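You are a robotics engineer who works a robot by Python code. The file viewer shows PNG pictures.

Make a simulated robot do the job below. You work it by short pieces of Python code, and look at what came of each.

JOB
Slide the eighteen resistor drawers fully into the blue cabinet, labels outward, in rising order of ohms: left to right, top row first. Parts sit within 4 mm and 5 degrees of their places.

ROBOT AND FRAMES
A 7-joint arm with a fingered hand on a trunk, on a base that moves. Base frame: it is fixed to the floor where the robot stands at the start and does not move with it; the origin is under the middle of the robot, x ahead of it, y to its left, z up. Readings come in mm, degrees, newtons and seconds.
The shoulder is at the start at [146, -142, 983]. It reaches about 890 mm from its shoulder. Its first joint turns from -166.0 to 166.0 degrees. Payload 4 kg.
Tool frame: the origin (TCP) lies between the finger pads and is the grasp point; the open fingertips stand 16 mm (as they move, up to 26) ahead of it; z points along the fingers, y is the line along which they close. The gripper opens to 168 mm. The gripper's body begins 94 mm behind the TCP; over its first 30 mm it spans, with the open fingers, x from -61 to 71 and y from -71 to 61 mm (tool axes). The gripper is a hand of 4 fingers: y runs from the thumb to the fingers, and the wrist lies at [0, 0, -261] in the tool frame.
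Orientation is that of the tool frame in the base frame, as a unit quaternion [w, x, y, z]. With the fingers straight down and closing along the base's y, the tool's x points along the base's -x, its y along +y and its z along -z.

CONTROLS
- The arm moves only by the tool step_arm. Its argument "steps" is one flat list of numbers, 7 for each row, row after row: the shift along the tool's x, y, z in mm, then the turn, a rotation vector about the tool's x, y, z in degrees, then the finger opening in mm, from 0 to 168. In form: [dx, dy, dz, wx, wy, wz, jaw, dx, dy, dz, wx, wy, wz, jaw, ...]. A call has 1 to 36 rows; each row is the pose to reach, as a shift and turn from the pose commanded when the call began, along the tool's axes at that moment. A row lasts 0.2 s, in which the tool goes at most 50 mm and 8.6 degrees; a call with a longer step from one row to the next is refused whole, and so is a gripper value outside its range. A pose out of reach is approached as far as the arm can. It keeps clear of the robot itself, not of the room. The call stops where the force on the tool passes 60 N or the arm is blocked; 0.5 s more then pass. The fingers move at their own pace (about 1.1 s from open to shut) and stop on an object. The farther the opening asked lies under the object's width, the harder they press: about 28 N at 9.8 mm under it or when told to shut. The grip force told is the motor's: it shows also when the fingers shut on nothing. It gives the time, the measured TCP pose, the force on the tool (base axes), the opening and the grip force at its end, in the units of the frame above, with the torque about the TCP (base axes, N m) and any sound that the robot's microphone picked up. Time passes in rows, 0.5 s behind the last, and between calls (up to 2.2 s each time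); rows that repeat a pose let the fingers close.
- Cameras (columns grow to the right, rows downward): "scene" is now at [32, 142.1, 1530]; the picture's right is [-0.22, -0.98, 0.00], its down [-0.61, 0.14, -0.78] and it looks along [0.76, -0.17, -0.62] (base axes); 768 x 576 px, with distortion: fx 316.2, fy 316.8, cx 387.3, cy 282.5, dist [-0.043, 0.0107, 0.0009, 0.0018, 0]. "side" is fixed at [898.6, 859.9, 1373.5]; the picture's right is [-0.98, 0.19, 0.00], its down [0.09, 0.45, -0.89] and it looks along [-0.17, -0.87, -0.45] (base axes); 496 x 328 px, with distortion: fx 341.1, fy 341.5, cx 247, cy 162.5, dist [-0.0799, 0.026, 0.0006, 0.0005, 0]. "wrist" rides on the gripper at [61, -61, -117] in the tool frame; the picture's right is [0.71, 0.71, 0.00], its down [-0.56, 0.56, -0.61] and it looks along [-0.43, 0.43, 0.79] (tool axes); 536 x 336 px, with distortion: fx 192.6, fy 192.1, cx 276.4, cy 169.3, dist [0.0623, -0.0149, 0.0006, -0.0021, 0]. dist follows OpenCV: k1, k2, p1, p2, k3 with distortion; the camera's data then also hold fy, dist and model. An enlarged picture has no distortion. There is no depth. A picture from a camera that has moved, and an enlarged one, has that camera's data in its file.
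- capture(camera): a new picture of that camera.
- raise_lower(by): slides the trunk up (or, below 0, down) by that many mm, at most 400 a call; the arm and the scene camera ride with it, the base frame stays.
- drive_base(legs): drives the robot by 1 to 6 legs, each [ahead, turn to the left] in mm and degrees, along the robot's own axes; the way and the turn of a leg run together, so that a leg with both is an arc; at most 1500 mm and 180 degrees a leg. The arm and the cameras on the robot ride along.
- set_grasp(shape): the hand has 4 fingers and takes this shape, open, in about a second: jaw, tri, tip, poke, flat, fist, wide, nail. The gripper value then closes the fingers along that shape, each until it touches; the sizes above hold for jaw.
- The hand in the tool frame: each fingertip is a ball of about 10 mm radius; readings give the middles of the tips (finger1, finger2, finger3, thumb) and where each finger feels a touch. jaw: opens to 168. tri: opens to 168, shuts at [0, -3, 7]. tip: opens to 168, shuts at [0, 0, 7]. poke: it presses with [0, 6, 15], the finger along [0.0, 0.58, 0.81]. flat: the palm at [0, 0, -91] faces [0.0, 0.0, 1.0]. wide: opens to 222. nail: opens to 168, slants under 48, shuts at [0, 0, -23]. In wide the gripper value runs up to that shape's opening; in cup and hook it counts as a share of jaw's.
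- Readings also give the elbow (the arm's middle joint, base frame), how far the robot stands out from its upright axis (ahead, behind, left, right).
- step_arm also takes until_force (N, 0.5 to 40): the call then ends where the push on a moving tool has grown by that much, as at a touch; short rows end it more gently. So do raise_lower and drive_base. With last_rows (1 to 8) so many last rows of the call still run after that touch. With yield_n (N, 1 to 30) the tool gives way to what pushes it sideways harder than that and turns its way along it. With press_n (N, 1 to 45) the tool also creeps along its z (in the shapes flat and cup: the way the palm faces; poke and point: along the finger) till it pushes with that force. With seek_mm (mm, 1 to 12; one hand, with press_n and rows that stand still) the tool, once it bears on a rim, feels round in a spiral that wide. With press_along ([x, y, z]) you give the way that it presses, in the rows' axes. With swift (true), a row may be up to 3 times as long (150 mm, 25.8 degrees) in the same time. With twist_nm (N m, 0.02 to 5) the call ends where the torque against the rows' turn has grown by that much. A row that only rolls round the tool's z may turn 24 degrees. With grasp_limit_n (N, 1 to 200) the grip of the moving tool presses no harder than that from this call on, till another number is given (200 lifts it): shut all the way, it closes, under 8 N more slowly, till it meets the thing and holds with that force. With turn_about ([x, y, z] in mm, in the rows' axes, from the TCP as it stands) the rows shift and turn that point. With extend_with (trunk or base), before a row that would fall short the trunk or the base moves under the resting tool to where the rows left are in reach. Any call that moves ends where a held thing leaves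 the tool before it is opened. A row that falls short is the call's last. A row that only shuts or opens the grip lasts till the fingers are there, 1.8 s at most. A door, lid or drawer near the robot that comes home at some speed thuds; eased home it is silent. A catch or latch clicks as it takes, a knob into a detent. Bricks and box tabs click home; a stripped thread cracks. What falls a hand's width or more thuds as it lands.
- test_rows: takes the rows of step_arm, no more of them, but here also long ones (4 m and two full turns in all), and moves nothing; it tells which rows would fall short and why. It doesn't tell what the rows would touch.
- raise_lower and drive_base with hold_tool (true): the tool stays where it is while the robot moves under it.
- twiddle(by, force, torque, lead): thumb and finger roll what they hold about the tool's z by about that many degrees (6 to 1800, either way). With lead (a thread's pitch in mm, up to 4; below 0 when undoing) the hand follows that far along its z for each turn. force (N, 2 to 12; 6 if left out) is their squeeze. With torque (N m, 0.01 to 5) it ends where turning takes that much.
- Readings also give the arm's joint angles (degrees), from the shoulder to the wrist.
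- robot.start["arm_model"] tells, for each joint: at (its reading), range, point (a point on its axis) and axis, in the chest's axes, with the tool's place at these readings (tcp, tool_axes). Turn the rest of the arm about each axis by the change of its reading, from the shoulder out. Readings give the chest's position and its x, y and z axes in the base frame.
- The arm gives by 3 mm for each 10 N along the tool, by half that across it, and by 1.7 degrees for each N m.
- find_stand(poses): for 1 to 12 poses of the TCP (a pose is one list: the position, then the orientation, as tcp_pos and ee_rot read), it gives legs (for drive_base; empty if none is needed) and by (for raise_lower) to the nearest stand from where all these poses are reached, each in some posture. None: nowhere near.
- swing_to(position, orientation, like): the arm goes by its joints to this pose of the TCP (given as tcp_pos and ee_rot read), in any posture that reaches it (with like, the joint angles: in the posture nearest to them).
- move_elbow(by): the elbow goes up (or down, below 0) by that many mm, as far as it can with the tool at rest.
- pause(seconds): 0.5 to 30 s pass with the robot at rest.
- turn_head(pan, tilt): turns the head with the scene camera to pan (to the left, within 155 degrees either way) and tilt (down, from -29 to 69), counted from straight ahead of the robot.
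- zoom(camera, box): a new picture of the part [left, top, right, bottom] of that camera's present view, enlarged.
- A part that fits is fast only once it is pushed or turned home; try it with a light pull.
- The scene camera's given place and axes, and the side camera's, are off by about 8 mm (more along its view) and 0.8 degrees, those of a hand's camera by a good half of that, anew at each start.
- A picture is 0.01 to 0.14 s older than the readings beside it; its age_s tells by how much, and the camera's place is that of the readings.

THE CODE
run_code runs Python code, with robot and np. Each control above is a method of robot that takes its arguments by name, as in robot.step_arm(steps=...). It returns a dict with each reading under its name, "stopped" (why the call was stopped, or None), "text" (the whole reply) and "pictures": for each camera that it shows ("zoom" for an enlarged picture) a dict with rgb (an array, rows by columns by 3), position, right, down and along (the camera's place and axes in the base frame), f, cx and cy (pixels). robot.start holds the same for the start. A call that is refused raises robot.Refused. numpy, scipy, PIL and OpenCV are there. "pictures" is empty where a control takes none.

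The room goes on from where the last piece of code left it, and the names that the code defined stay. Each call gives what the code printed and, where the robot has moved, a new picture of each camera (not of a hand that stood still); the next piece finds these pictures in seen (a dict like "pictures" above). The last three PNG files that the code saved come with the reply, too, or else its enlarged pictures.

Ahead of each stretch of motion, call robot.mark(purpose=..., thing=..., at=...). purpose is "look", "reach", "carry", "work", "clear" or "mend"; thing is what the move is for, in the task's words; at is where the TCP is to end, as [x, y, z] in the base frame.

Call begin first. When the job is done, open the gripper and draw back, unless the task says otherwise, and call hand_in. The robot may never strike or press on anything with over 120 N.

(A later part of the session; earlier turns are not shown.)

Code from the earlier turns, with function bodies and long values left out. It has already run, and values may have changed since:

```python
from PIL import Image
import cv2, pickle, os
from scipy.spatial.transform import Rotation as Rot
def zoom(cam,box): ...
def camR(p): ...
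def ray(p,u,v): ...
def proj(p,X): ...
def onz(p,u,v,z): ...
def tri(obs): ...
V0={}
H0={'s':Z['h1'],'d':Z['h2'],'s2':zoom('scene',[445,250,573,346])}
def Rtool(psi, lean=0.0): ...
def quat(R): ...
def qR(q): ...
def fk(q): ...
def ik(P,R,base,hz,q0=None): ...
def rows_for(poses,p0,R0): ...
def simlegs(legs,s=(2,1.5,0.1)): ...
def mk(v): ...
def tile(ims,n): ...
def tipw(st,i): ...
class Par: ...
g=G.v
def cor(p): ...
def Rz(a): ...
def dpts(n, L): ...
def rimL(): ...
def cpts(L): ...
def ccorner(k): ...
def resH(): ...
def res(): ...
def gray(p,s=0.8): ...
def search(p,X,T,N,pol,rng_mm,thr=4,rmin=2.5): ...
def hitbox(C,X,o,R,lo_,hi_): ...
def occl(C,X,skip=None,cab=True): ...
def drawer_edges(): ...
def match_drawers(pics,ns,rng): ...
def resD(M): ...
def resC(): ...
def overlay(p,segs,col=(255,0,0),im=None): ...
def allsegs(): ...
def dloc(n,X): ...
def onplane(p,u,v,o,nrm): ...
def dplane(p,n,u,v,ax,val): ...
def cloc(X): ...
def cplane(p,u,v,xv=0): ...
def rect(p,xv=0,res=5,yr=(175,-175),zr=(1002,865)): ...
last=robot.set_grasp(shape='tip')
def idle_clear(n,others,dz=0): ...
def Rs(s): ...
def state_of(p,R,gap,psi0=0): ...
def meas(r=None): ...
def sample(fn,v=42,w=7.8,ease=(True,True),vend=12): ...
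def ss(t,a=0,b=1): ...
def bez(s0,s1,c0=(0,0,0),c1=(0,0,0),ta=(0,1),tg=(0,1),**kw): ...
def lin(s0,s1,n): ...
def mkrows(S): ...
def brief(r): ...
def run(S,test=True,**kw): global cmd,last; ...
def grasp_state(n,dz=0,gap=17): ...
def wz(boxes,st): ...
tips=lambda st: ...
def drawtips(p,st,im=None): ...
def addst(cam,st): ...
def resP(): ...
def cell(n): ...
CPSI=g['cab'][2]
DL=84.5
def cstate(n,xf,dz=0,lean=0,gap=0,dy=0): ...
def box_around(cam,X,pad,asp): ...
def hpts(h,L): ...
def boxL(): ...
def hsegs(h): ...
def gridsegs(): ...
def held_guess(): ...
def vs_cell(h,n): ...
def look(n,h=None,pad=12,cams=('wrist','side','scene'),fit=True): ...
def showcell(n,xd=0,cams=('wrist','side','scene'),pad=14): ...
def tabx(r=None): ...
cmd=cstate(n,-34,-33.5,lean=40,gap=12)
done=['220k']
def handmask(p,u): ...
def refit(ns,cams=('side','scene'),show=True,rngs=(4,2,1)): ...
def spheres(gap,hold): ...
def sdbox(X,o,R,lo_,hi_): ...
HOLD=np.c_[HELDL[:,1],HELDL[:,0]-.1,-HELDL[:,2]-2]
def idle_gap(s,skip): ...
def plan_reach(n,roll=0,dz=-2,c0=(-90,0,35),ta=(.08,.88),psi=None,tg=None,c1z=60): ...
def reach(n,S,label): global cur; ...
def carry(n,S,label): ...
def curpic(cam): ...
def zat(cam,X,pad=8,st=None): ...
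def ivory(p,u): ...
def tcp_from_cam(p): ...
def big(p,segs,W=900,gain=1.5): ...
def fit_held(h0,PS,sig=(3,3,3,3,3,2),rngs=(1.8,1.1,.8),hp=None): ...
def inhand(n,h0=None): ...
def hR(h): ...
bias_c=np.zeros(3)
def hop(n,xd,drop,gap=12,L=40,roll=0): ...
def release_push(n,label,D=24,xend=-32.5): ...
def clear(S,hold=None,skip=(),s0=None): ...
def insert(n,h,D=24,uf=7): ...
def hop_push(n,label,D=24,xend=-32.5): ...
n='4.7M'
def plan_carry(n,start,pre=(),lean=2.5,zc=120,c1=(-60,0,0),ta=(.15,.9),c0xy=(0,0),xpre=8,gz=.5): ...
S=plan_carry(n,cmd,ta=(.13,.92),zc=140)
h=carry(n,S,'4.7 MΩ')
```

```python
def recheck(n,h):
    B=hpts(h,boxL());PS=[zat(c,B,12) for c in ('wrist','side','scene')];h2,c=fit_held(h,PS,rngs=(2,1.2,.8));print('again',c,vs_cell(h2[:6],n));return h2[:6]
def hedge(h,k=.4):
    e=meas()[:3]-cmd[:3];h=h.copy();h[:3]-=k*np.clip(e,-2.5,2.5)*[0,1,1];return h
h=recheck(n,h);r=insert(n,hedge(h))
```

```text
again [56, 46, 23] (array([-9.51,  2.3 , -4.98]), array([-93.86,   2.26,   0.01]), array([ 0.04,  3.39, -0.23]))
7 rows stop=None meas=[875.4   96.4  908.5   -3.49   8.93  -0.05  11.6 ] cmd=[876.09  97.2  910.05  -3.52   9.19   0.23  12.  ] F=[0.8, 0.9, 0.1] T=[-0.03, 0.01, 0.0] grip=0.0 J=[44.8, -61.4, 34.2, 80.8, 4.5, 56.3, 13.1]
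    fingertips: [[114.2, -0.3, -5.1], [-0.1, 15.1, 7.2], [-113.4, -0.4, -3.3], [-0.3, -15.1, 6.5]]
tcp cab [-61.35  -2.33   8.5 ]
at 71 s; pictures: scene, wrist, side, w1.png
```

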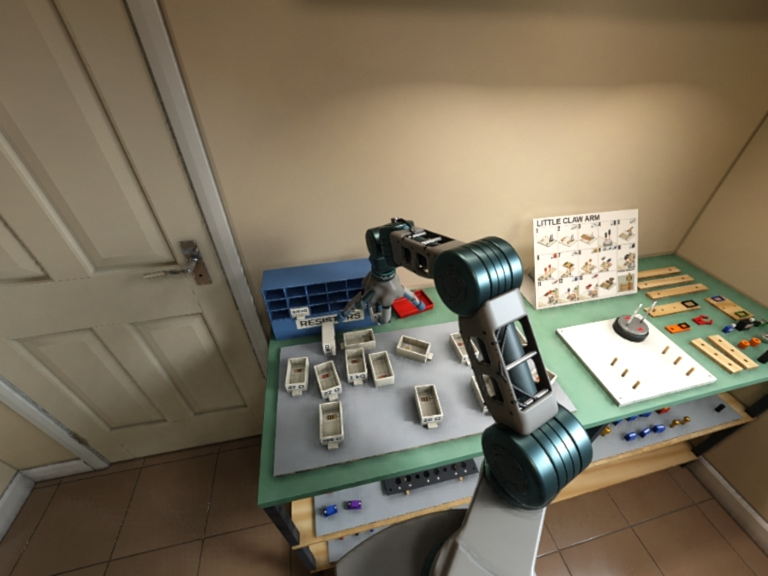

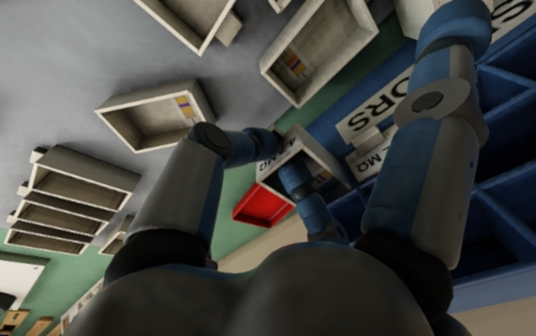

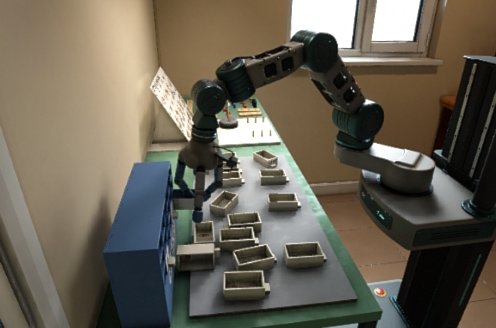

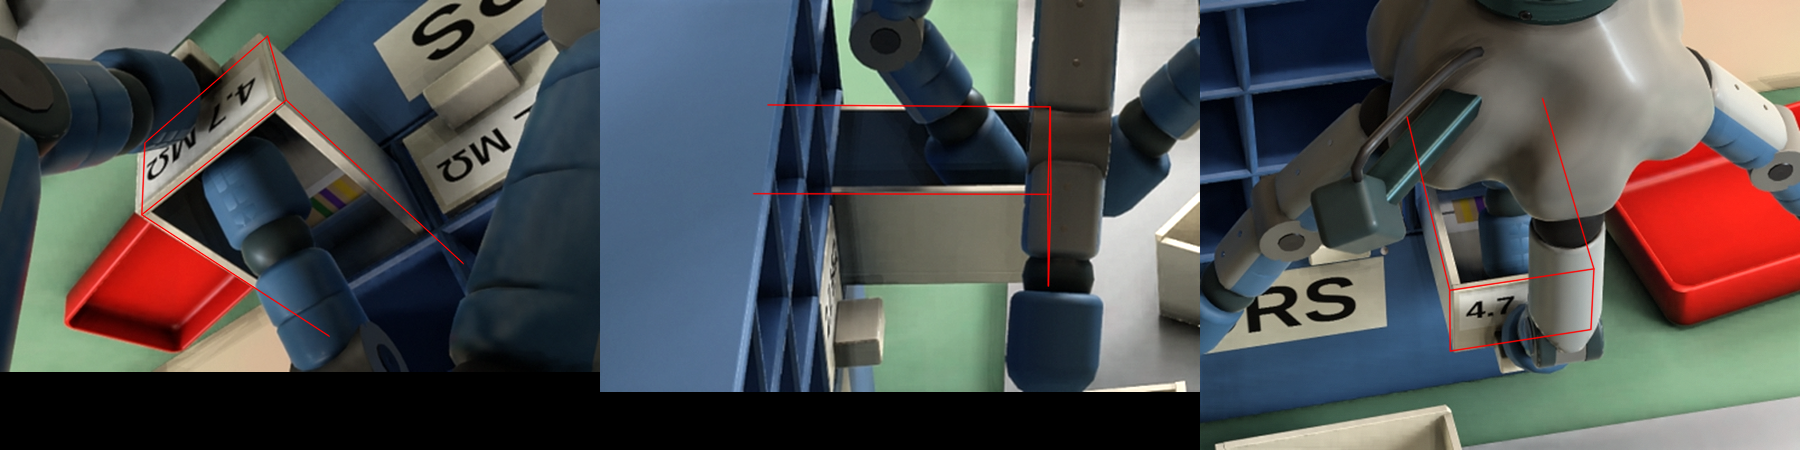

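```python
r=hop_push(n,'4.7 MΩ')
n='100k';refit([n],show=False);S=plan_reach(n,roll=3,dz=-.5)
```

```text
9:cab 19:cab 40:cab 58:1Mlying 34:22k 19:22k
6 rows stop=None meas=[827.3  100.7  874.9   -3.8   39.79   0.25  12.5 ] cmd=[830.47 101.46 875.15  -3.47  40.     0.    12.  ] F=[0.1, -0.5, -0.1] T=[-0.01, -0.01, -0.04] grip=0.1 J=[65.0, -96.7, 26.3, 116.8, 19.9, 1.4, 25.5]
    fingertips: [[124.0, -1.0, -13.2], [-0.6, 15.2, 5.7], [-124.1, 0.3, -13.1], [-0.3, -15.1, 6.5]]
11 rows stop=None meas=[903.    97.6  882.1   -3.8   39.79   0.25  12.8 ] cmd=[904.34  96.98 882.    -3.47  40.     0.    12.  ] F=[-2.8, 0.4, 0.6] T=[-0.02, -0.03, 0.01] grip=0.0 J=[58.2, -83.8, 32.7, 103.1, 16.3, 7.1, 18.7]
    fingertips: [[124.0, -1.0, -13.2], [-0.4, 12.5, 4.3], [-124.1, 0.3, -13.1], [-0.3, -15.1, 6.5]] | touch: [-, [-0.4, 21.9, 6.9], -, -]
tcp cab [-33.87   0.54 -17.9 ] touch [ -12.63 -138.9   890.81]
100k [ 712.27 -266.36   -4.05] moved [0. 0. 0.] pts [] med 9.0
idle [(15.8, '4.7k'), (99, '')]
15 9:tab4.7M 37:tab4.7M 42:470k 47:470k 50:470k 53:4.7k 53:4.7k 51:220 47:220 44:220 46:220 37:4.7k 24:4.7k 14:4.7k 7:4.7k
at 77 s; pictures: scene, wrist, side, w1.png
```

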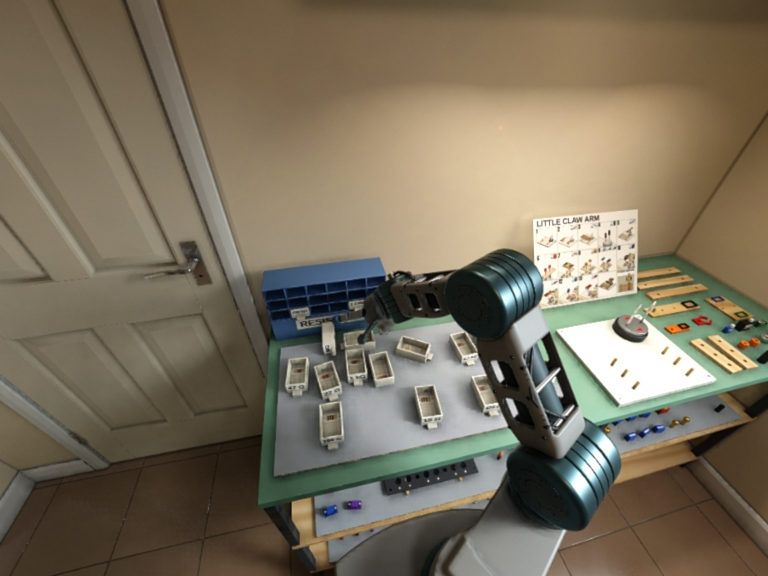

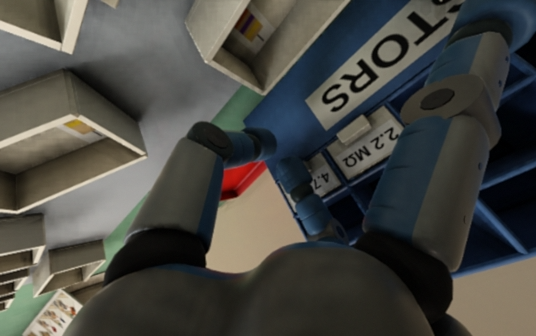

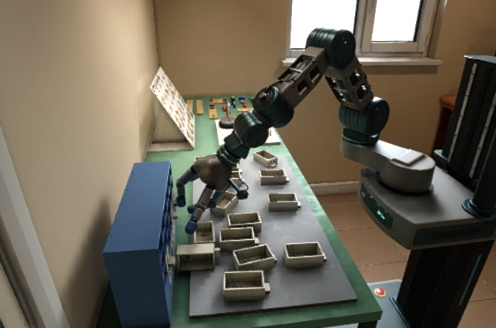

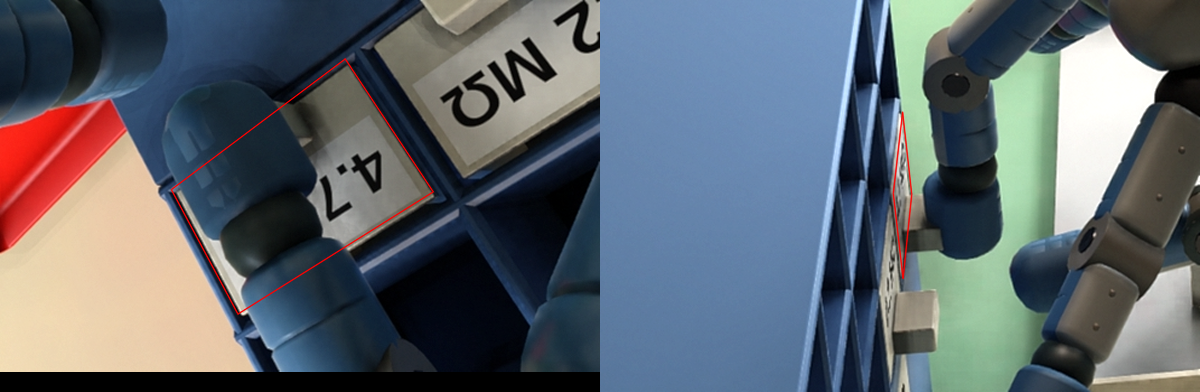

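```python
def ok_grasp(n):
    l=dloc(n,meas()[:3]);assert not last['stopped'] and not any(last.get('touch') or []) and abs(l[0]-1.5)<3.6 and abs(l[1])<4 and -3.5<l[2]<1.6,l
    os.replace('w1.png','w0.png')
print([onz(cor(V0['c']),u,v,812) for u,v in [(768,130)]],onz(cor(H0['s2']),311,270,812),onz(cor(H0['s2']),519,574,812))
reach(n,S,'100 kΩ');ok_grasp(n)
S=plan_carry(n,cmd,lean=3.5,c1=(-50,-25,0));h=carry(n,S,'100 kΩ')
```

```text
[array([ 787.22, -512.67,  812.  ])] [ 757.2  -432.58  812.  ] [ 522.95 -418.64  812.  ]
15 rows stop=None meas=[ 711.1  -265.9   837.     -4.13   -0.27    3.07   17.8 ] cmd=[ 713.77 -266.47  837.69   -4.05    0.      3.     17.  ] F=[-0.2, -0.6, -0.4] T=[-0.03, 0.01, -0.01] grip=0.0 J=[75.6, -46.6, 42.7, 81.4, -5.0, 57.5, -23.7]
    fingertips: [[124.0, -1.0, -13.2], [-0.7, 17.2, 5.9], [-124.1, 0.3, -13.1], [0.0, -18.3, 6.2]]
tcp in drawer frame [-1.2   0.38 -1.19] yaw -0.0742921577591158
23 7:4.7k 13:4.7k 12:220 18:220 33:220 42:220 48:4.7k 52:4.7k 58:470k 58:470k 58:470k 58:22k 57:22k 49:1Mlying 39:1Mlying 35:1Mlying 34:1Mlying 36:tab220k 29:tab220k 27:tab220k 19:cab 11:cab 6:cab
23 rows stop=None meas=[861.1  377.3  915.2   -3.66   3.31   3.19   1.5 ] cmd=[861.2  377.1  914.5   -3.47   3.5    3.     0.  ] F=[-0.2, 0.3, -0.2] T=[0.05, 0.04, 0.01] grip=27.9 J=[13.9, -52.6, 45.6, 60.0, -0.9, 69.9, 40.3]
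    fingertips: [[97.1, 0.2, 5.0], [-0.3, 6.3, 5.3], [-97.2, 0.0, 5.1], [-0.4, -7.2, 4.1]] | touch: [-, [0.0, 1.5, 5.7], -, [-0.2, -2.0, 5.1]]
err [-0.11  0.19  0.7 ]
fit [55, 36, 16] [107, 107, 107, 107, 107, 107, 102, 48, 41] (array([-9.33,  0.57,  0.5 ]), array([-93.82,   1.04,   0.67]), array([-0.31,  0.11, -0.26])) in tool [ 1.   -1.1  -1.48] wrist off [ 0.83  0.38 -1.49]
at 86 s; pictures: scene, wrist, side, w0.png, w1.png
```

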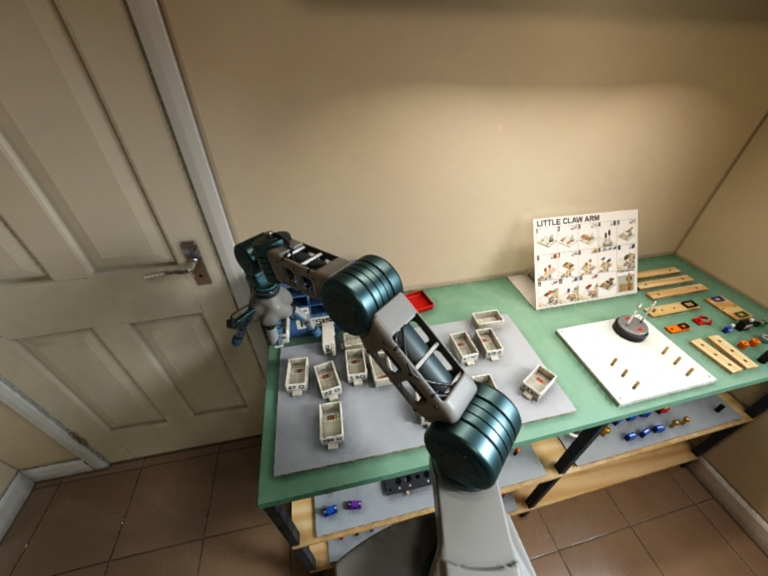

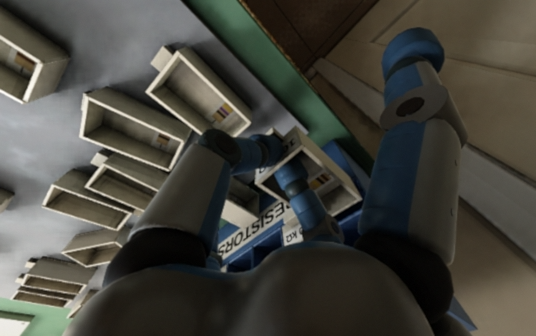

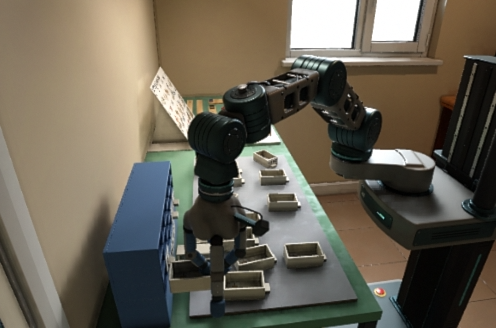

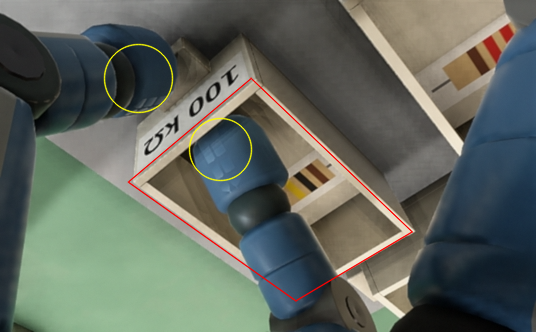

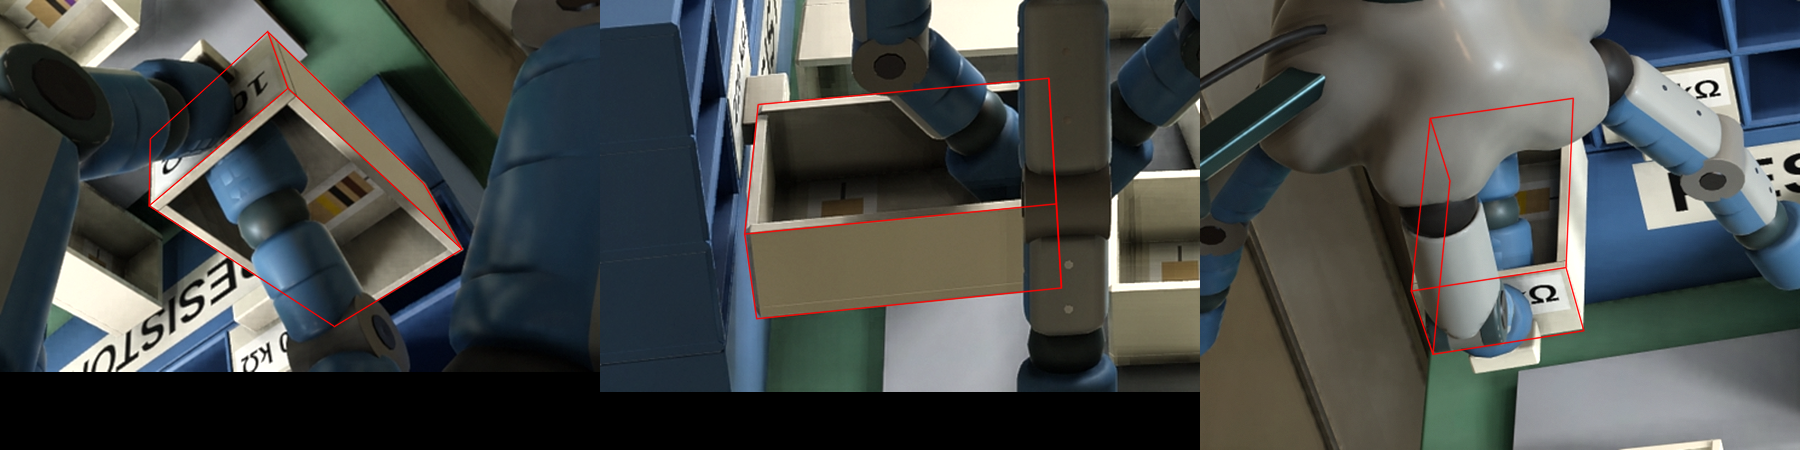

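```python
def place(n,h,label,D=24):
    r=insert(n,hedge(h),D=D);assert not r['stopped'];os.replace('w1.png','w0.png');return hop_push(n,label,D=D)
r=place(n,h,'100 kΩ')
n='1k';refit([n],show=False);S=plan_reach(n,roll=2.5,dz=-.5,c0=(-70,0,45))
```

```text
7 rows stop=None meas=[894.1  373.1  910.9   -3.18   6.48   3.18  11.3 ] cmd=[893.7  374.12 909.99  -3.17   6.91   3.24  12.  ] F=[-0.3, -0.8, -0.1] T=[-0.02, -0.01, 0.0] grip=0.1 J=[12.8, -50.6, 49.1, 54.6, 4.1, 69.1, 33.9]
    fingertips: [[114.7, -0.3, -4.2], [0.0, 15.1, 6.2], [-118.7, -0.3, -7.9], [-0.7, -15.4, 5.9]]
tcp cab [-59.41  -2.01  10.9 ]
7:cab 19:cab 40:cab 54:1Mlying 33:1Mlying 16:1Mlying
6 rows stop=None meas=[845.2  377.9  875.6   -3.85  39.79  -0.07  12.5 ] cmd=[847.22 377.95 875.15  -3.47  40.     0.    12.  ] F=[0.4, 0.3, -1.3] T=[0.0, -0.02, -0.01] grip=0.0 J=[25.9, -89.4, 41.8, 90.0, 38.7, 22.8, 40.7]
    fingertips: [[123.6, 0.2, -12.9], [0.0, 15.8, 6.5], [-124.0, 0.4, -11.3], [-0.7, -15.4, 5.9]]
11 rows stop=None meas=[919.1  374.9  881.8   -3.73  39.79   0.06  12.  ] cmd=[921.09 373.48 882.    -3.47  40.     0.    12.  ] F=[-3.5, -0.3, -0.1] T=[-0.01, -0.08, -0.03] grip=0.1 J=[23.0, -77.7, 48.1, 76.8, 35.5, 25.0, 31.4]
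    fingertips: [[123.6, 0.2, -12.9], [-0.3, 11.1, 4.9], [-124.0, 0.4, -11.3], [-0.7, -15.4, 5.9]] | touch: [-, [-0.4, 22.1, 7.5], -, -]
tcp cab [-34.57   1.3  -18.2 ] touch [-12.79 138.87 890.18]
1k [746.27 196.07  -6.09] moved [ 0.57 -0.12 -0.  ] pts [20] med 0.28
idle [(17.2, '47'), (27.1, '22k')]
12 7:tab100k 33:tab100k 49:47 53:1Mlying 49:1Mlying 52:22 49:22 46:22 36:47 24:47 14:47 7:47
at 94 s; pictures: scene, wrist, side, w0.png, w1.png
```

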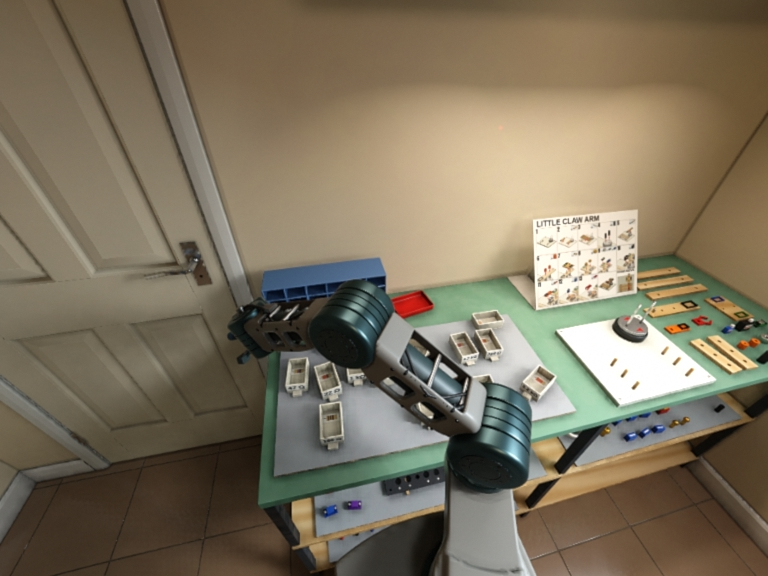

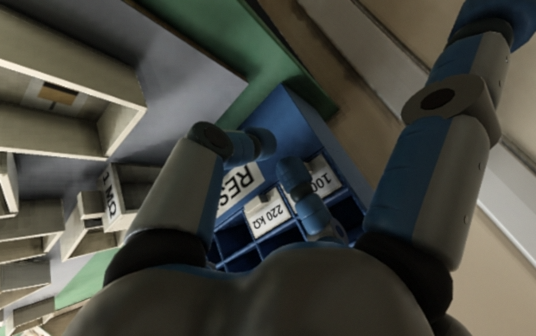

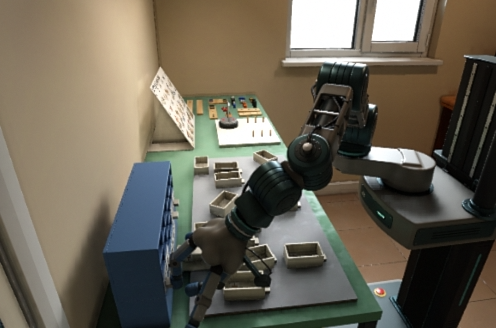

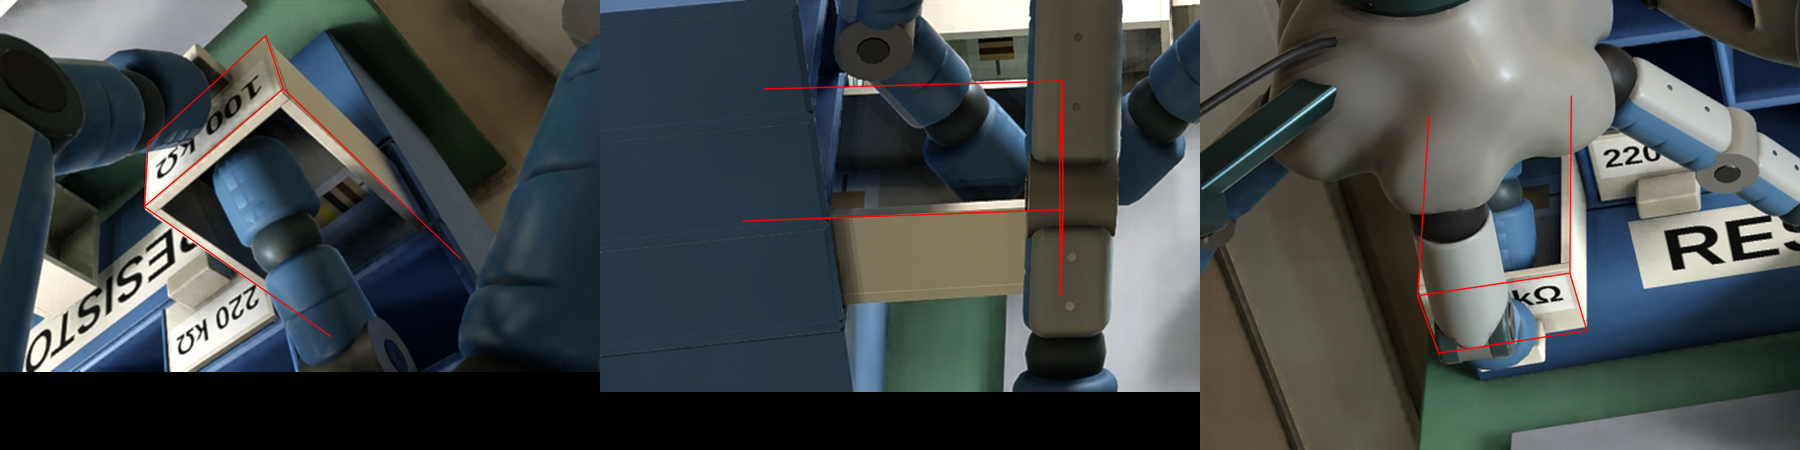

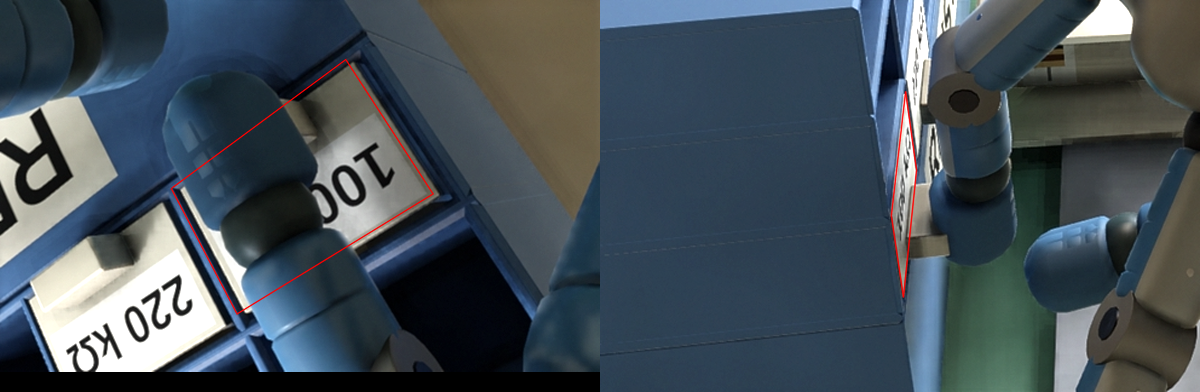

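```python
reach(n,S,'1 kΩ');ok_grasp(n)
S=plan_carry(n,cmd,lean=2.5,zc=110,c1=(-40,-20,0));h=carry(n,S,'1 kΩ')
```

```text
12 rows stop=None meas=[746.   197.9  838.4   -6.    -0.14   2.59  17.  ] cmd=[747.19 196.04 837.69  -6.09   0.     2.5   17.  ] F=[0.7, 0.3, 0.8] T=[-0.07, -0.05, -0.01] grip=0.1 J=[49.4, -80.4, 32.9, 98.6, -3.3, 47.2, 36.5]
    fingertips: [[123.6, 0.2, -12.9], [-0.6, 18.5, 6.8], [-124.0, 0.4, -11.3], [-0.6, -17.5, 6.1]]
tcp in drawer frame [0.12 1.72 0.21] yaw 0.09235667280193205
13 7:47 12:47k 4:22k 14:1Mlying 33:1Mlying 49:1Mlying 59:1Mlying 54:tab220k 43:cab 31:cab 20:cab 12:cab 7:cab
13 rows stop=None meas=[861.9  375.6  952.4   -3.29   2.2    2.33   0.5 ] cmd=[861.2  377.1  952.17  -3.47   2.5    2.5    0.  ] F=[0.1, 0.4, -0.7] T=[0.01, 0.04, -0.02] grip=28.1 J=[11.7, -49.4, 44.9, 53.7, -2.8, 78.2, 40.9]
    fingertips: [[97.5, -0.5, 3.8], [0.2, 6.7, 5.5], [-96.9, -0.1, 4.9], [0.8, -6.5, 5.7]] | touch: [-, [0.1, 2.4, 5.3], -, [0.1, -0.5, 6.0]]
err [ 0.79 -1.46  0.23]
fit [56, 35, 20] [111, 111, 110, 110, 110, 100, 100, 100, 100] (array([-8.91, -2.24, -3.74]), array([-93.28,  -2.15,   0.85]), array([-0.05,  3.11, -0.34])) in tool [-0.51 -0.63 -2.14] wrist off [ 0.71 -0.05 -0.83]
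at 101 s; pictures: scene, wrist, side, w0.png, w1.png
```

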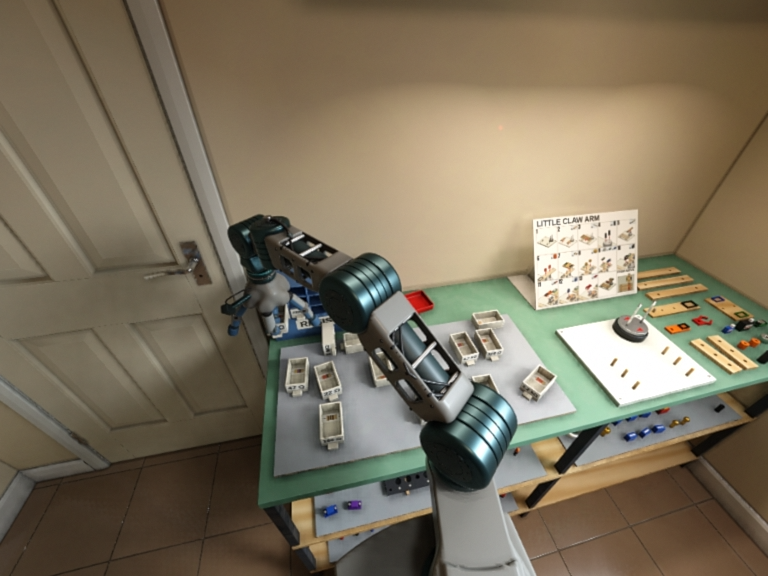

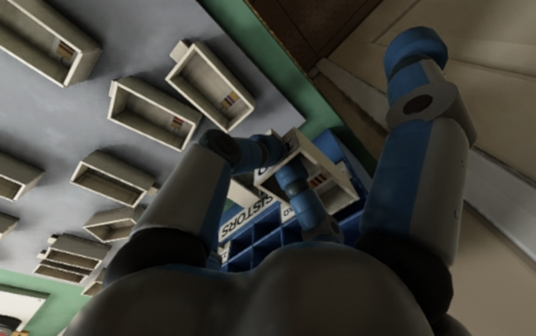

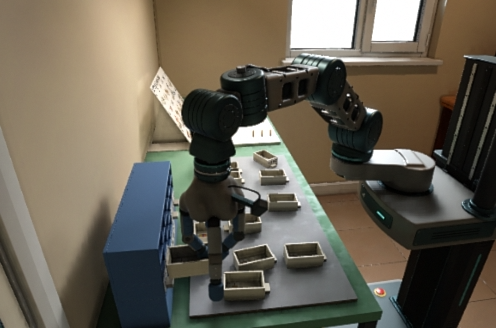

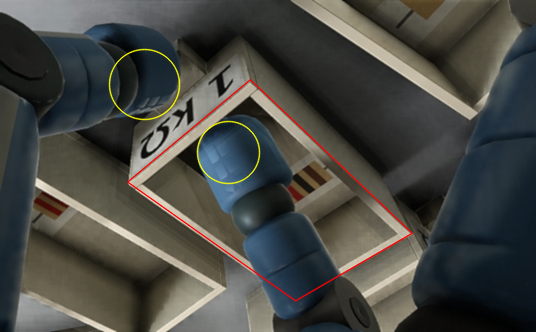

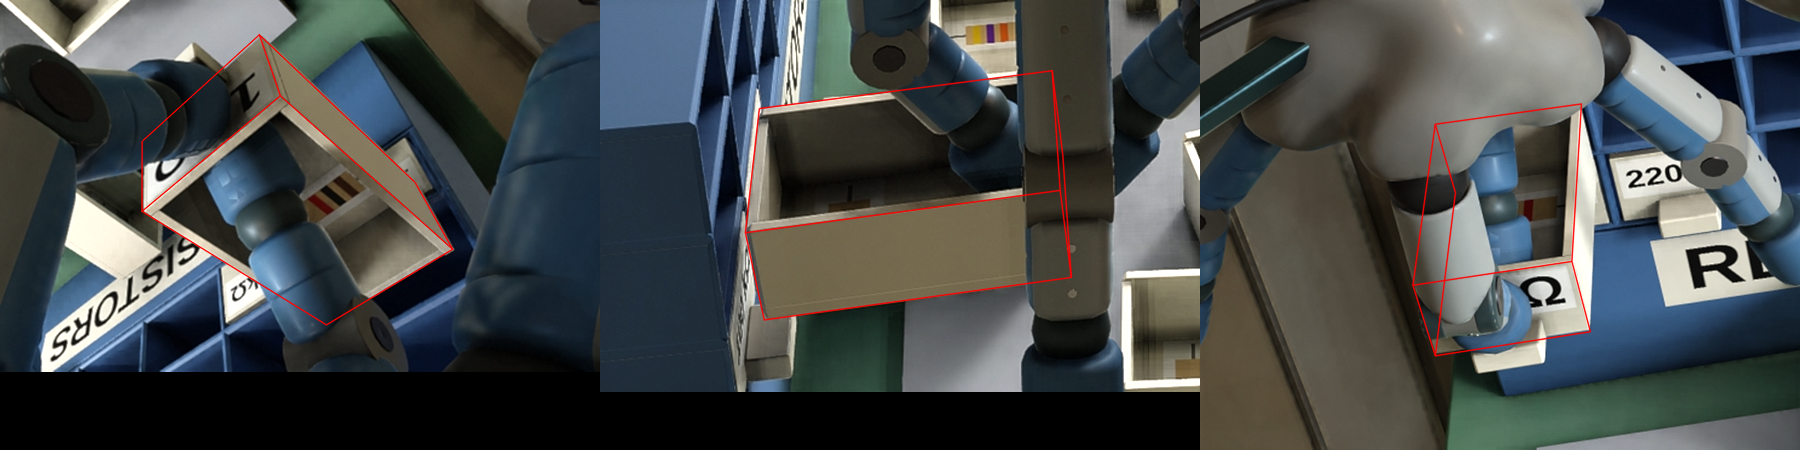

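```python
r=place(n,h,'1 kΩ')
n='22k';refit([n,'22','47k'],show=False);S=plan_reach(n,roll=-3.5,dz=-.5,c0=(-170,0,40),ta=(.05,.95),c1z=70);print(robot.test_rows(steps=mkrows(S))['text'])
```

```text
7 rows stop=None meas=[892.1  375.7  949.2   -3.46   8.51   2.86  12.5 ] cmd=[892.64 376.67 947.26  -3.43   8.91   2.84  12.  ] F=[0.2, 0.0, 1.2] T=[-0.02, -0.01, 0.0] grip=0.0 J=[12.1, -51.9, 45.8, 53.1, 11.0, 72.4, 29.3]
    fingertips: [[118.5, -0.2, -9.0], [-0.2, 14.7, 6.3], [-118.5, -0.1, -8.4], [-0.1, -16.1, 6.6]]
tcp cab [-61.57   0.47  11.53]
10:cab 27:cab 47:cab 66:cab 71:1Mlying 53:47
6 rows stop=None meas=[846.8  377.1  913.3   -3.73  39.68   0.31  12.7 ] cmd=[847.22 377.95 912.82  -3.47  40.     0.    12.  ] F=[-0.1, 0.7, -0.1] T=[0.01, 0.0, 0.01] grip=0.0 J=[25.2, -88.6, 36.8, 89.9, 39.8, 26.6, 37.0]
    fingertips: [[123.6, -0.2, -11.0], [-0.2, 14.7, 6.3], [-123.9, 0.5, -12.4], [-0.1, -16.1, 6.6]]
11 rows stop=None meas=[920.3  373.4  920.3   -3.56  39.71   0.08  12.8 ] cmd=[921.09 373.48 919.67  -3.47  40.     0.    12.  ] F=[-4.1, -0.7, -0.5] T=[0.01, -0.05, -0.02] grip=0.1 J=[21.6, -76.2, 43.4, 76.7, 36.7, 28.9, 28.0]
    fingertips: [[123.6, -0.2, -11.0], [0.6, 10.9, 3.7], [-123.9, 0.5, -12.4], [-0.1, -16.1, 6.6]] | touch: [-, [0.4, 22.2, 4.8], -, -]
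tcp cab [-33.28  -0.12 -17.37] touch [-13.14 138.31 930.79]
22k [799.94 127.87 177.52] moved [0.2  0.12 0.08] pts [28] med 0.4
22 [720.99 266.28   6.53] moved [ 0.17 -0.02 -0.08] pts [45, 80] med 0.69
47k [868.82 207.55 -92.88] moved [-0.85 -0.19 -0.42] pts [20] med 0.52
idle [(14.0, '470k'), (14.7, '22')]
29 9:tab1k 35:tab1k 54:tab1k 58:cab 52:cab 45:cab 38:cab 32:cab 26:cab 21:cab 17:cab 15:cab 14:cab 15:cab 17:cab 20:cab 26:cab 33:cab 42:cab 52:cab 60:1Mlying 56:1Mlying 50:1Mlying 44:1Mlying 38:470k 23:470k 10:470k 0:470k -7:470k
every row is in reach
fingertips at the last pose, as now bent (base frame): [[792.0, 4.0, 842.0], [787.0, 129.0, 834.0], [803.0, 251.0, 858.0], [813.0, 128.0, 832.0]]
at 109 s; pictures: scene, wrist, side, w0.png, w1.png
```

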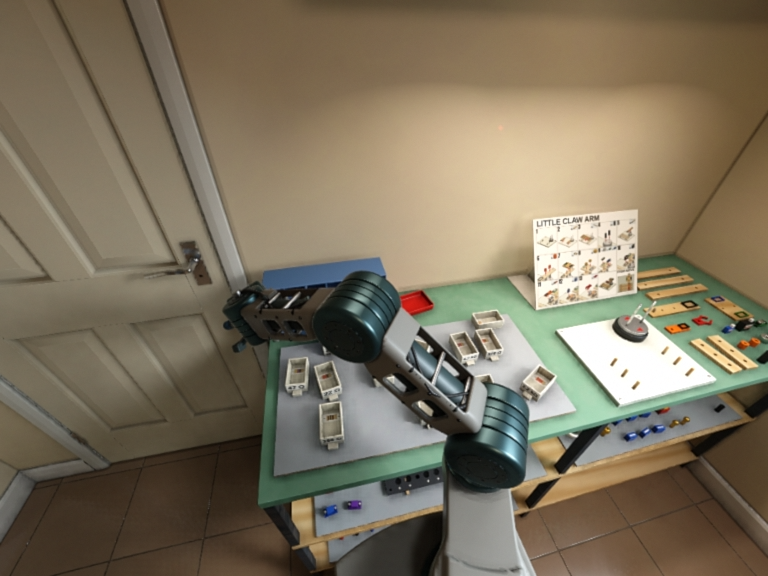

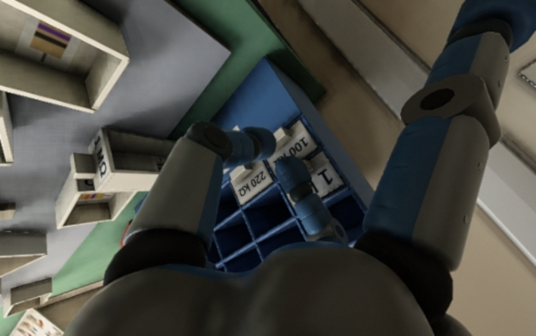

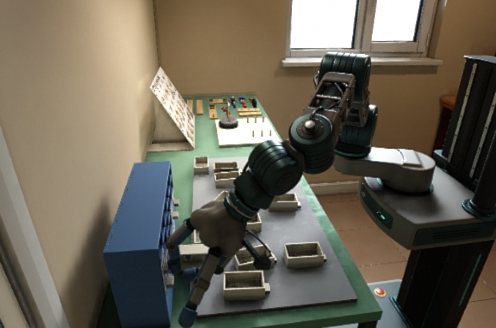

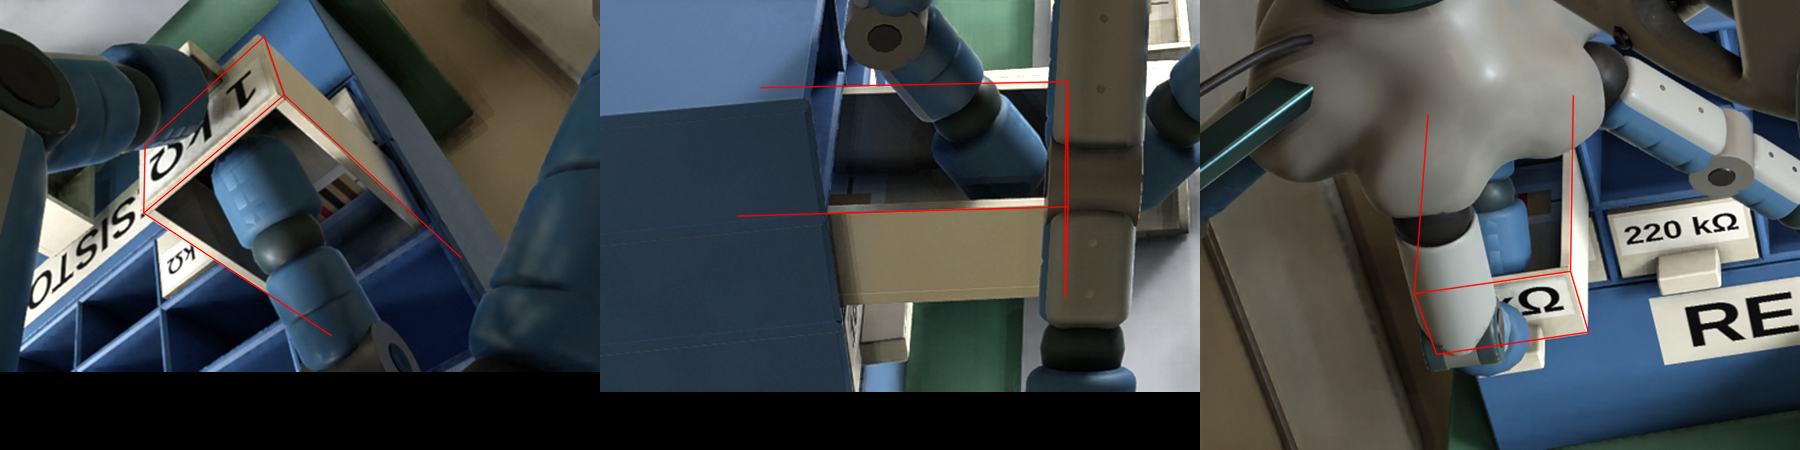

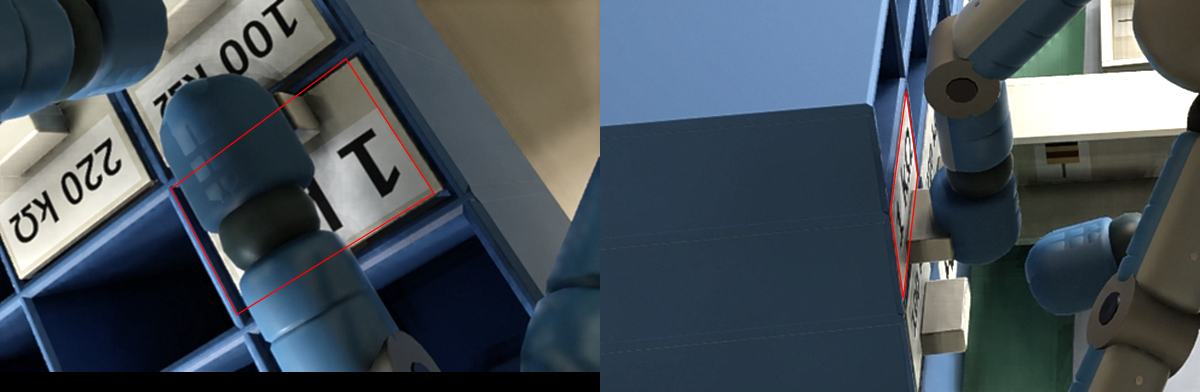

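```python
def best_grasp(n,dz=0,top=5):
    o=[]
    for roll in np.arange(-4,4.1,1):
        for dy in (-6,-3,0,3,6):
            s=np.r_[dpts(n,[1.5,dy,dz])[0],g['d'+n][2],0,roll,17];b=idle_gap(s,n);o.append((round(min(min(b)[0],20)-.12*abs(dy)-.15*abs(roll),2),float(roll),dy,b))
    o.sort(reverse=True)
    for x in o[:top]: print(x)
    return o[0]
best_grasp('22k');print(dloc('470k',dpts('22k',[1.5,124,0])[0]),dloc('22',dpts('22k',[1.5,-124,0])[0]))
for m in ('2.2k','22','47','4.7k','10k','10'): print(m);best_grasp(m,top=1)
```

```text
(np.float64(14.44), -4.0, -3, [(15.4, '470k'), (15.4, '22')])
(np.float64(13.88), -4.0, -6, [(17.0, '470k'), (15.2, '22')])
(np.float64(13.75), -3.0, 0, [(14.6, '470k'), (14.2, '22')])
(np.float64(13.23), -1.0, 6, [(14.2, '470k'), (14.1, '22')])
(np.float64(13.1), -4.0, 0, [(13.7, '470k'), (16.2, '22')])
[23.78 -8.6   0.  ] [ 80.64 -23.78   0.  ]
2.2k
(np.float64(20.0), 0.0, 0, [(23.3, '220'), (99, '')])
22
(np.float64(16.18), -4.0, -6, [(50.7, '47'), (17.5, '22k')])
47
(np.float64(18.68), -4.0, -6, [(99, ''), (20.8, '22')])
4.7k
(np.float64(20.0), 0.0, 0, [(25.3, '470k'), (20.4, '220')])
10k
(np.float64(20.0), 0.0, 0, [(55.2, '220'), (99, '')])
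10
(np.float64(19.4), -4.0, 0, [(80.6, '100'), (21.2, '470')])
at 109 s; pictures: none, as the robot has not moved
```

```python
def plan_reach(n,roll=0,dz=-.5,c0=(-90,0,35),ta=(.08,.88),psi=None,tg=None,c1=(0,0,60),dy=0,gap=17):
    t=np.r_[dpts(n,[1.5,dy,dz])[0],g['d'+n][2],0,0,gap] if tg is None else tg.copy();t[5]=roll
    if psi is not None: t[3]=psi
    hv=t.copy();hv[2]+=30
    S=bez(cmd,hv,c0=Rz(CPSI)@np.array(c0,float),c1=c1,ta=ta,vend=22)
    for d in (17,7,0): x=t.copy();x[2]+=d;S.append(x)
    print('idle',idle_gap(t,n));print(len(S),clear(S,skip=[n]));return S
S=plan_reach(n,roll=-3,dz=0,c0=(-190,0,40),ta=(.05,.93),c1=(-35,0,70));reach(n,S,'22 kΩ')
S=plan_carry(n,cmd,lean=4,ta=(.1,.8),zc=130,c0xy=(-25,0),c1=(-90,0,0))
```

```text
idle [(14.6, '470k'), (14.2, '22')]
29 9:tab1k 37:tab1k 60:tab1k 68:cab 64:cab 59:cab 53:cab 47:cab 42:cab 39:cab 36:cab 34:cab 34:cab 35:cab 38:cab 42:cab 48:cab 55:cab 64:cab 65:1Mlying 61:1Mlying 57:1Mlying 53:1Mlying 50:470k 39:470k 24:470k 11:470k 1:470k -6:470k
29 rows stop=None meas=[797.3  127.8  838.2  177.5    0.55  -3.07  15.9 ] cmd=[798.44 127.94 838.19 177.52   0.    -3.    17.  ] F=[0.5, 0.0, -0.5] T=[-0.01, 0.03, -0.01] grip=0.0 J=[64.7, -84.7, 45.9, 75.3, -5.7, 58.1, -155.5]
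    fingertips: [[123.6, -0.2, -11.0], [-0.3, 18.6, 7.5], [-123.9, 0.5, -12.4], [0.1, -16.6, 6.1]]
tcp in drawer frame [2.63 0.19 0.01] yaw -0.018348786704279973
32 -6:470k 0:470k 3:470k 25:470k 41:470k 46:1Mlying 51:1Mlying 57:1Mlying 64:1Mlying 58:cab 49:cab 43:cab 38:cab 36:cab 35:cab 35:cab 38:cab 42:cab 48:cab 56:cab 66:cab 73:1Mlying 74:1Mlying 76:tab2.2M 74:tab2.2M 73:tab2.2M 69:tab2.2M 46:cab 30:cab 19:cab 11:cab 6:cab
at 115 s; pictures: scene, wrist, side, w1.png
```

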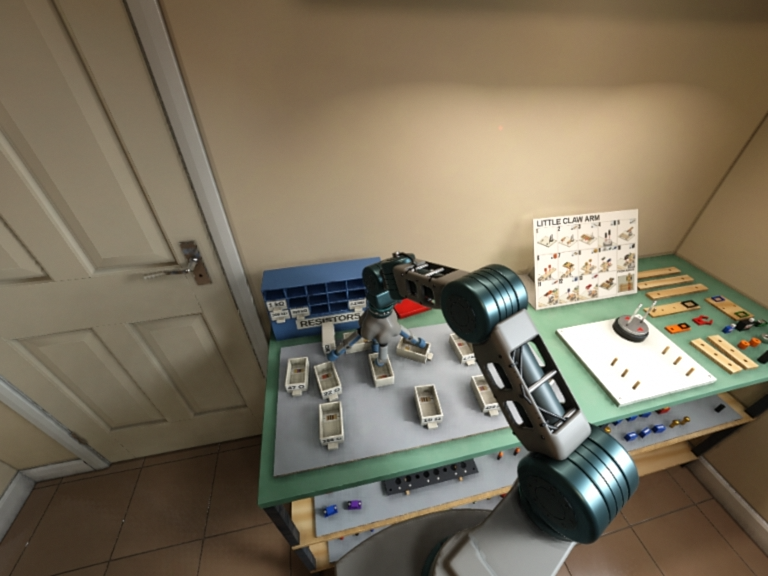

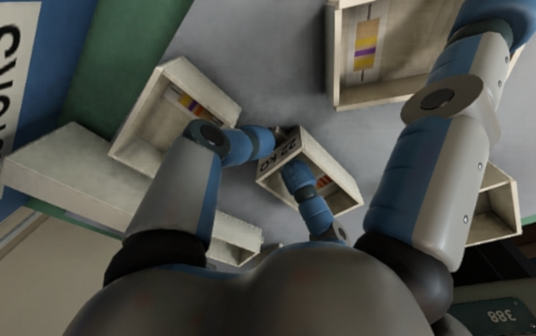

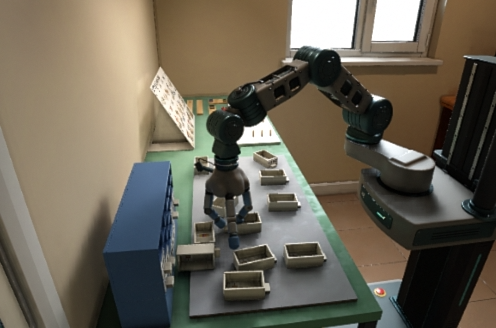

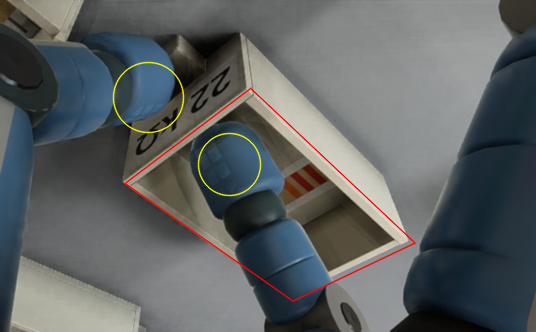

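```python
ok_grasp(n);S[1][2]+=5;h=carry(n,S,'22 kΩ')
```

```text
Traceback (most recent call last):
  File "code57", line 1, in <module>
    ok_grasp(n);S[1][2]+=5;h=carry(n,S,'22 kΩ')
                             ~~~~~^^^^^^^^^^^^^
  File "code35", line 19, in carry
    run(S);print('err',Rz(CPSI).T@(meas()[:3]-cmd[:3]));return inhand(n)
    ~~~^^^
  File "code18", line 45, in run
    assert t.startswith('every row is in reach'),t
           ~~~~~~~~~~~~^^^^^^^^^^^^^^^^^^^^^^^^^
AssertionError: would fall short: row 27, 28, 29, 30, 31, 32 (row 27: joint 5, 7 at its end (1 is at the shoulder); short by 2.0 mm and 85.0 degrees; another posture of the arm reaches the last pose; with extend_with the robot looks for a place from which the rows are in reach)
fingertips at the last pose, as now bent (base frame): [[855.0, 280.0, 958.0], [866.0, 155.0, 947.0], [839.0, 33.0, 971.0], [831.0, 157.0, 945.0]]
at 115 s; pictures: scene, wrist, side
```

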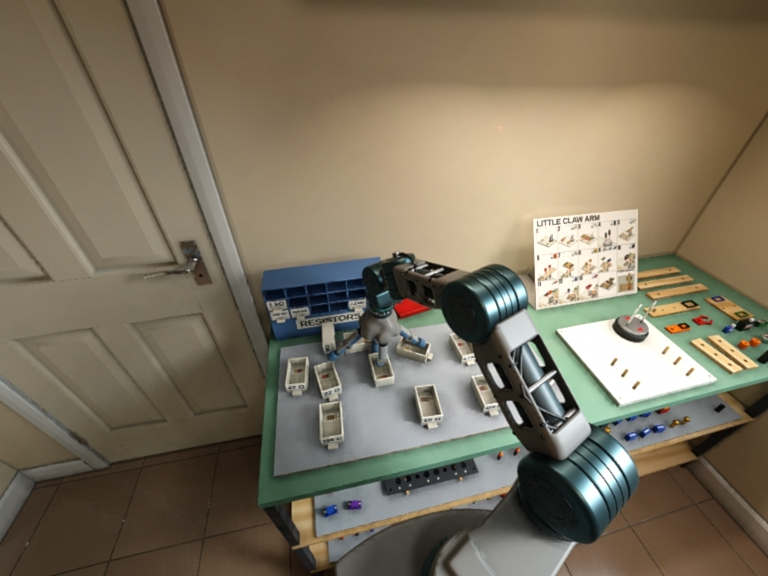

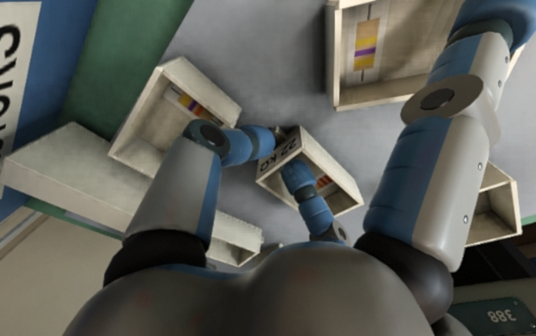

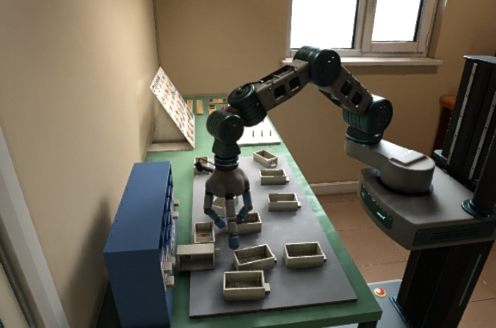

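```python
def rows_for(poses,p0,R0):
    out=[];prev=np.zeros(3)
    for p,R,gp in poses:
        rv=np.degrees(Rot.from_matrix(R0.T@R).as_rotvec());a=np.linalg.norm(rv)
        if a>90:
            alt=rv*(1-360/a)
            if np.linalg.norm(alt-prev)<np.linalg.norm(rv-prev): rv=alt
        prev=rv;out+=list(R0.T@(np.array(p,float)-p0))+list(rv)+[gp]
    return [float(x) for x in out]
print(np.array(mkrows(S)).reshape(-1,7)[24:,3:6])
h=carry(n,S,'22 kΩ')
```

```text
[[  7.99  -5.28 165.25]
 [  8.71  -5.78 172.82]
 [  9.49  -6.3  180.39]
 [  9.52  -6.32 180.62]
 [  9.52  -6.32 180.62]
 [  9.52  -6.32 180.62]
 [  9.52  -6.32 180.62]
 [  9.52  -6.32 180.62]]
32 rows stop=None meas=[848.5  155.8  951.2   -3.64   3.66  -2.97   1.2 ] cmd=[847.8  155.91 952.17  -3.47   4.    -3.     0.  ] F=[-0.5, 0.4, 0.3] T=[-0.03, 0.01, -0.02] grip=27.7 J=[47.9, -75.4, 39.6, 63.1, 16.9, 74.8, 11.9]
    fingertips: [[108.9, -0.5, 0.6], [0.7, 8.5, 5.8], [-109.1, 0.4, -0.3], [-0.4, -6.0, 5.5]] | touch: [-, [-0.2, 1.7, 5.2], -, [0.7, -1.7, 5.5]]
err [ 0.71 -0.07 -0.97]
fit [55, 38, 34] [127, 113, 112, 109, 109, 108, 107, 80, 57] (array([-8.53,  0.76, -3.51]), array([-92.93,   1.35,   0.51]), array([-0.39,  2.73, -0.3 ])) in tool [ 1.34 -0.19 -3.05] wrist off [ 0.57  0.52 -0.39]
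at 122 s; pictures: scene, wrist, side, w1.png
```

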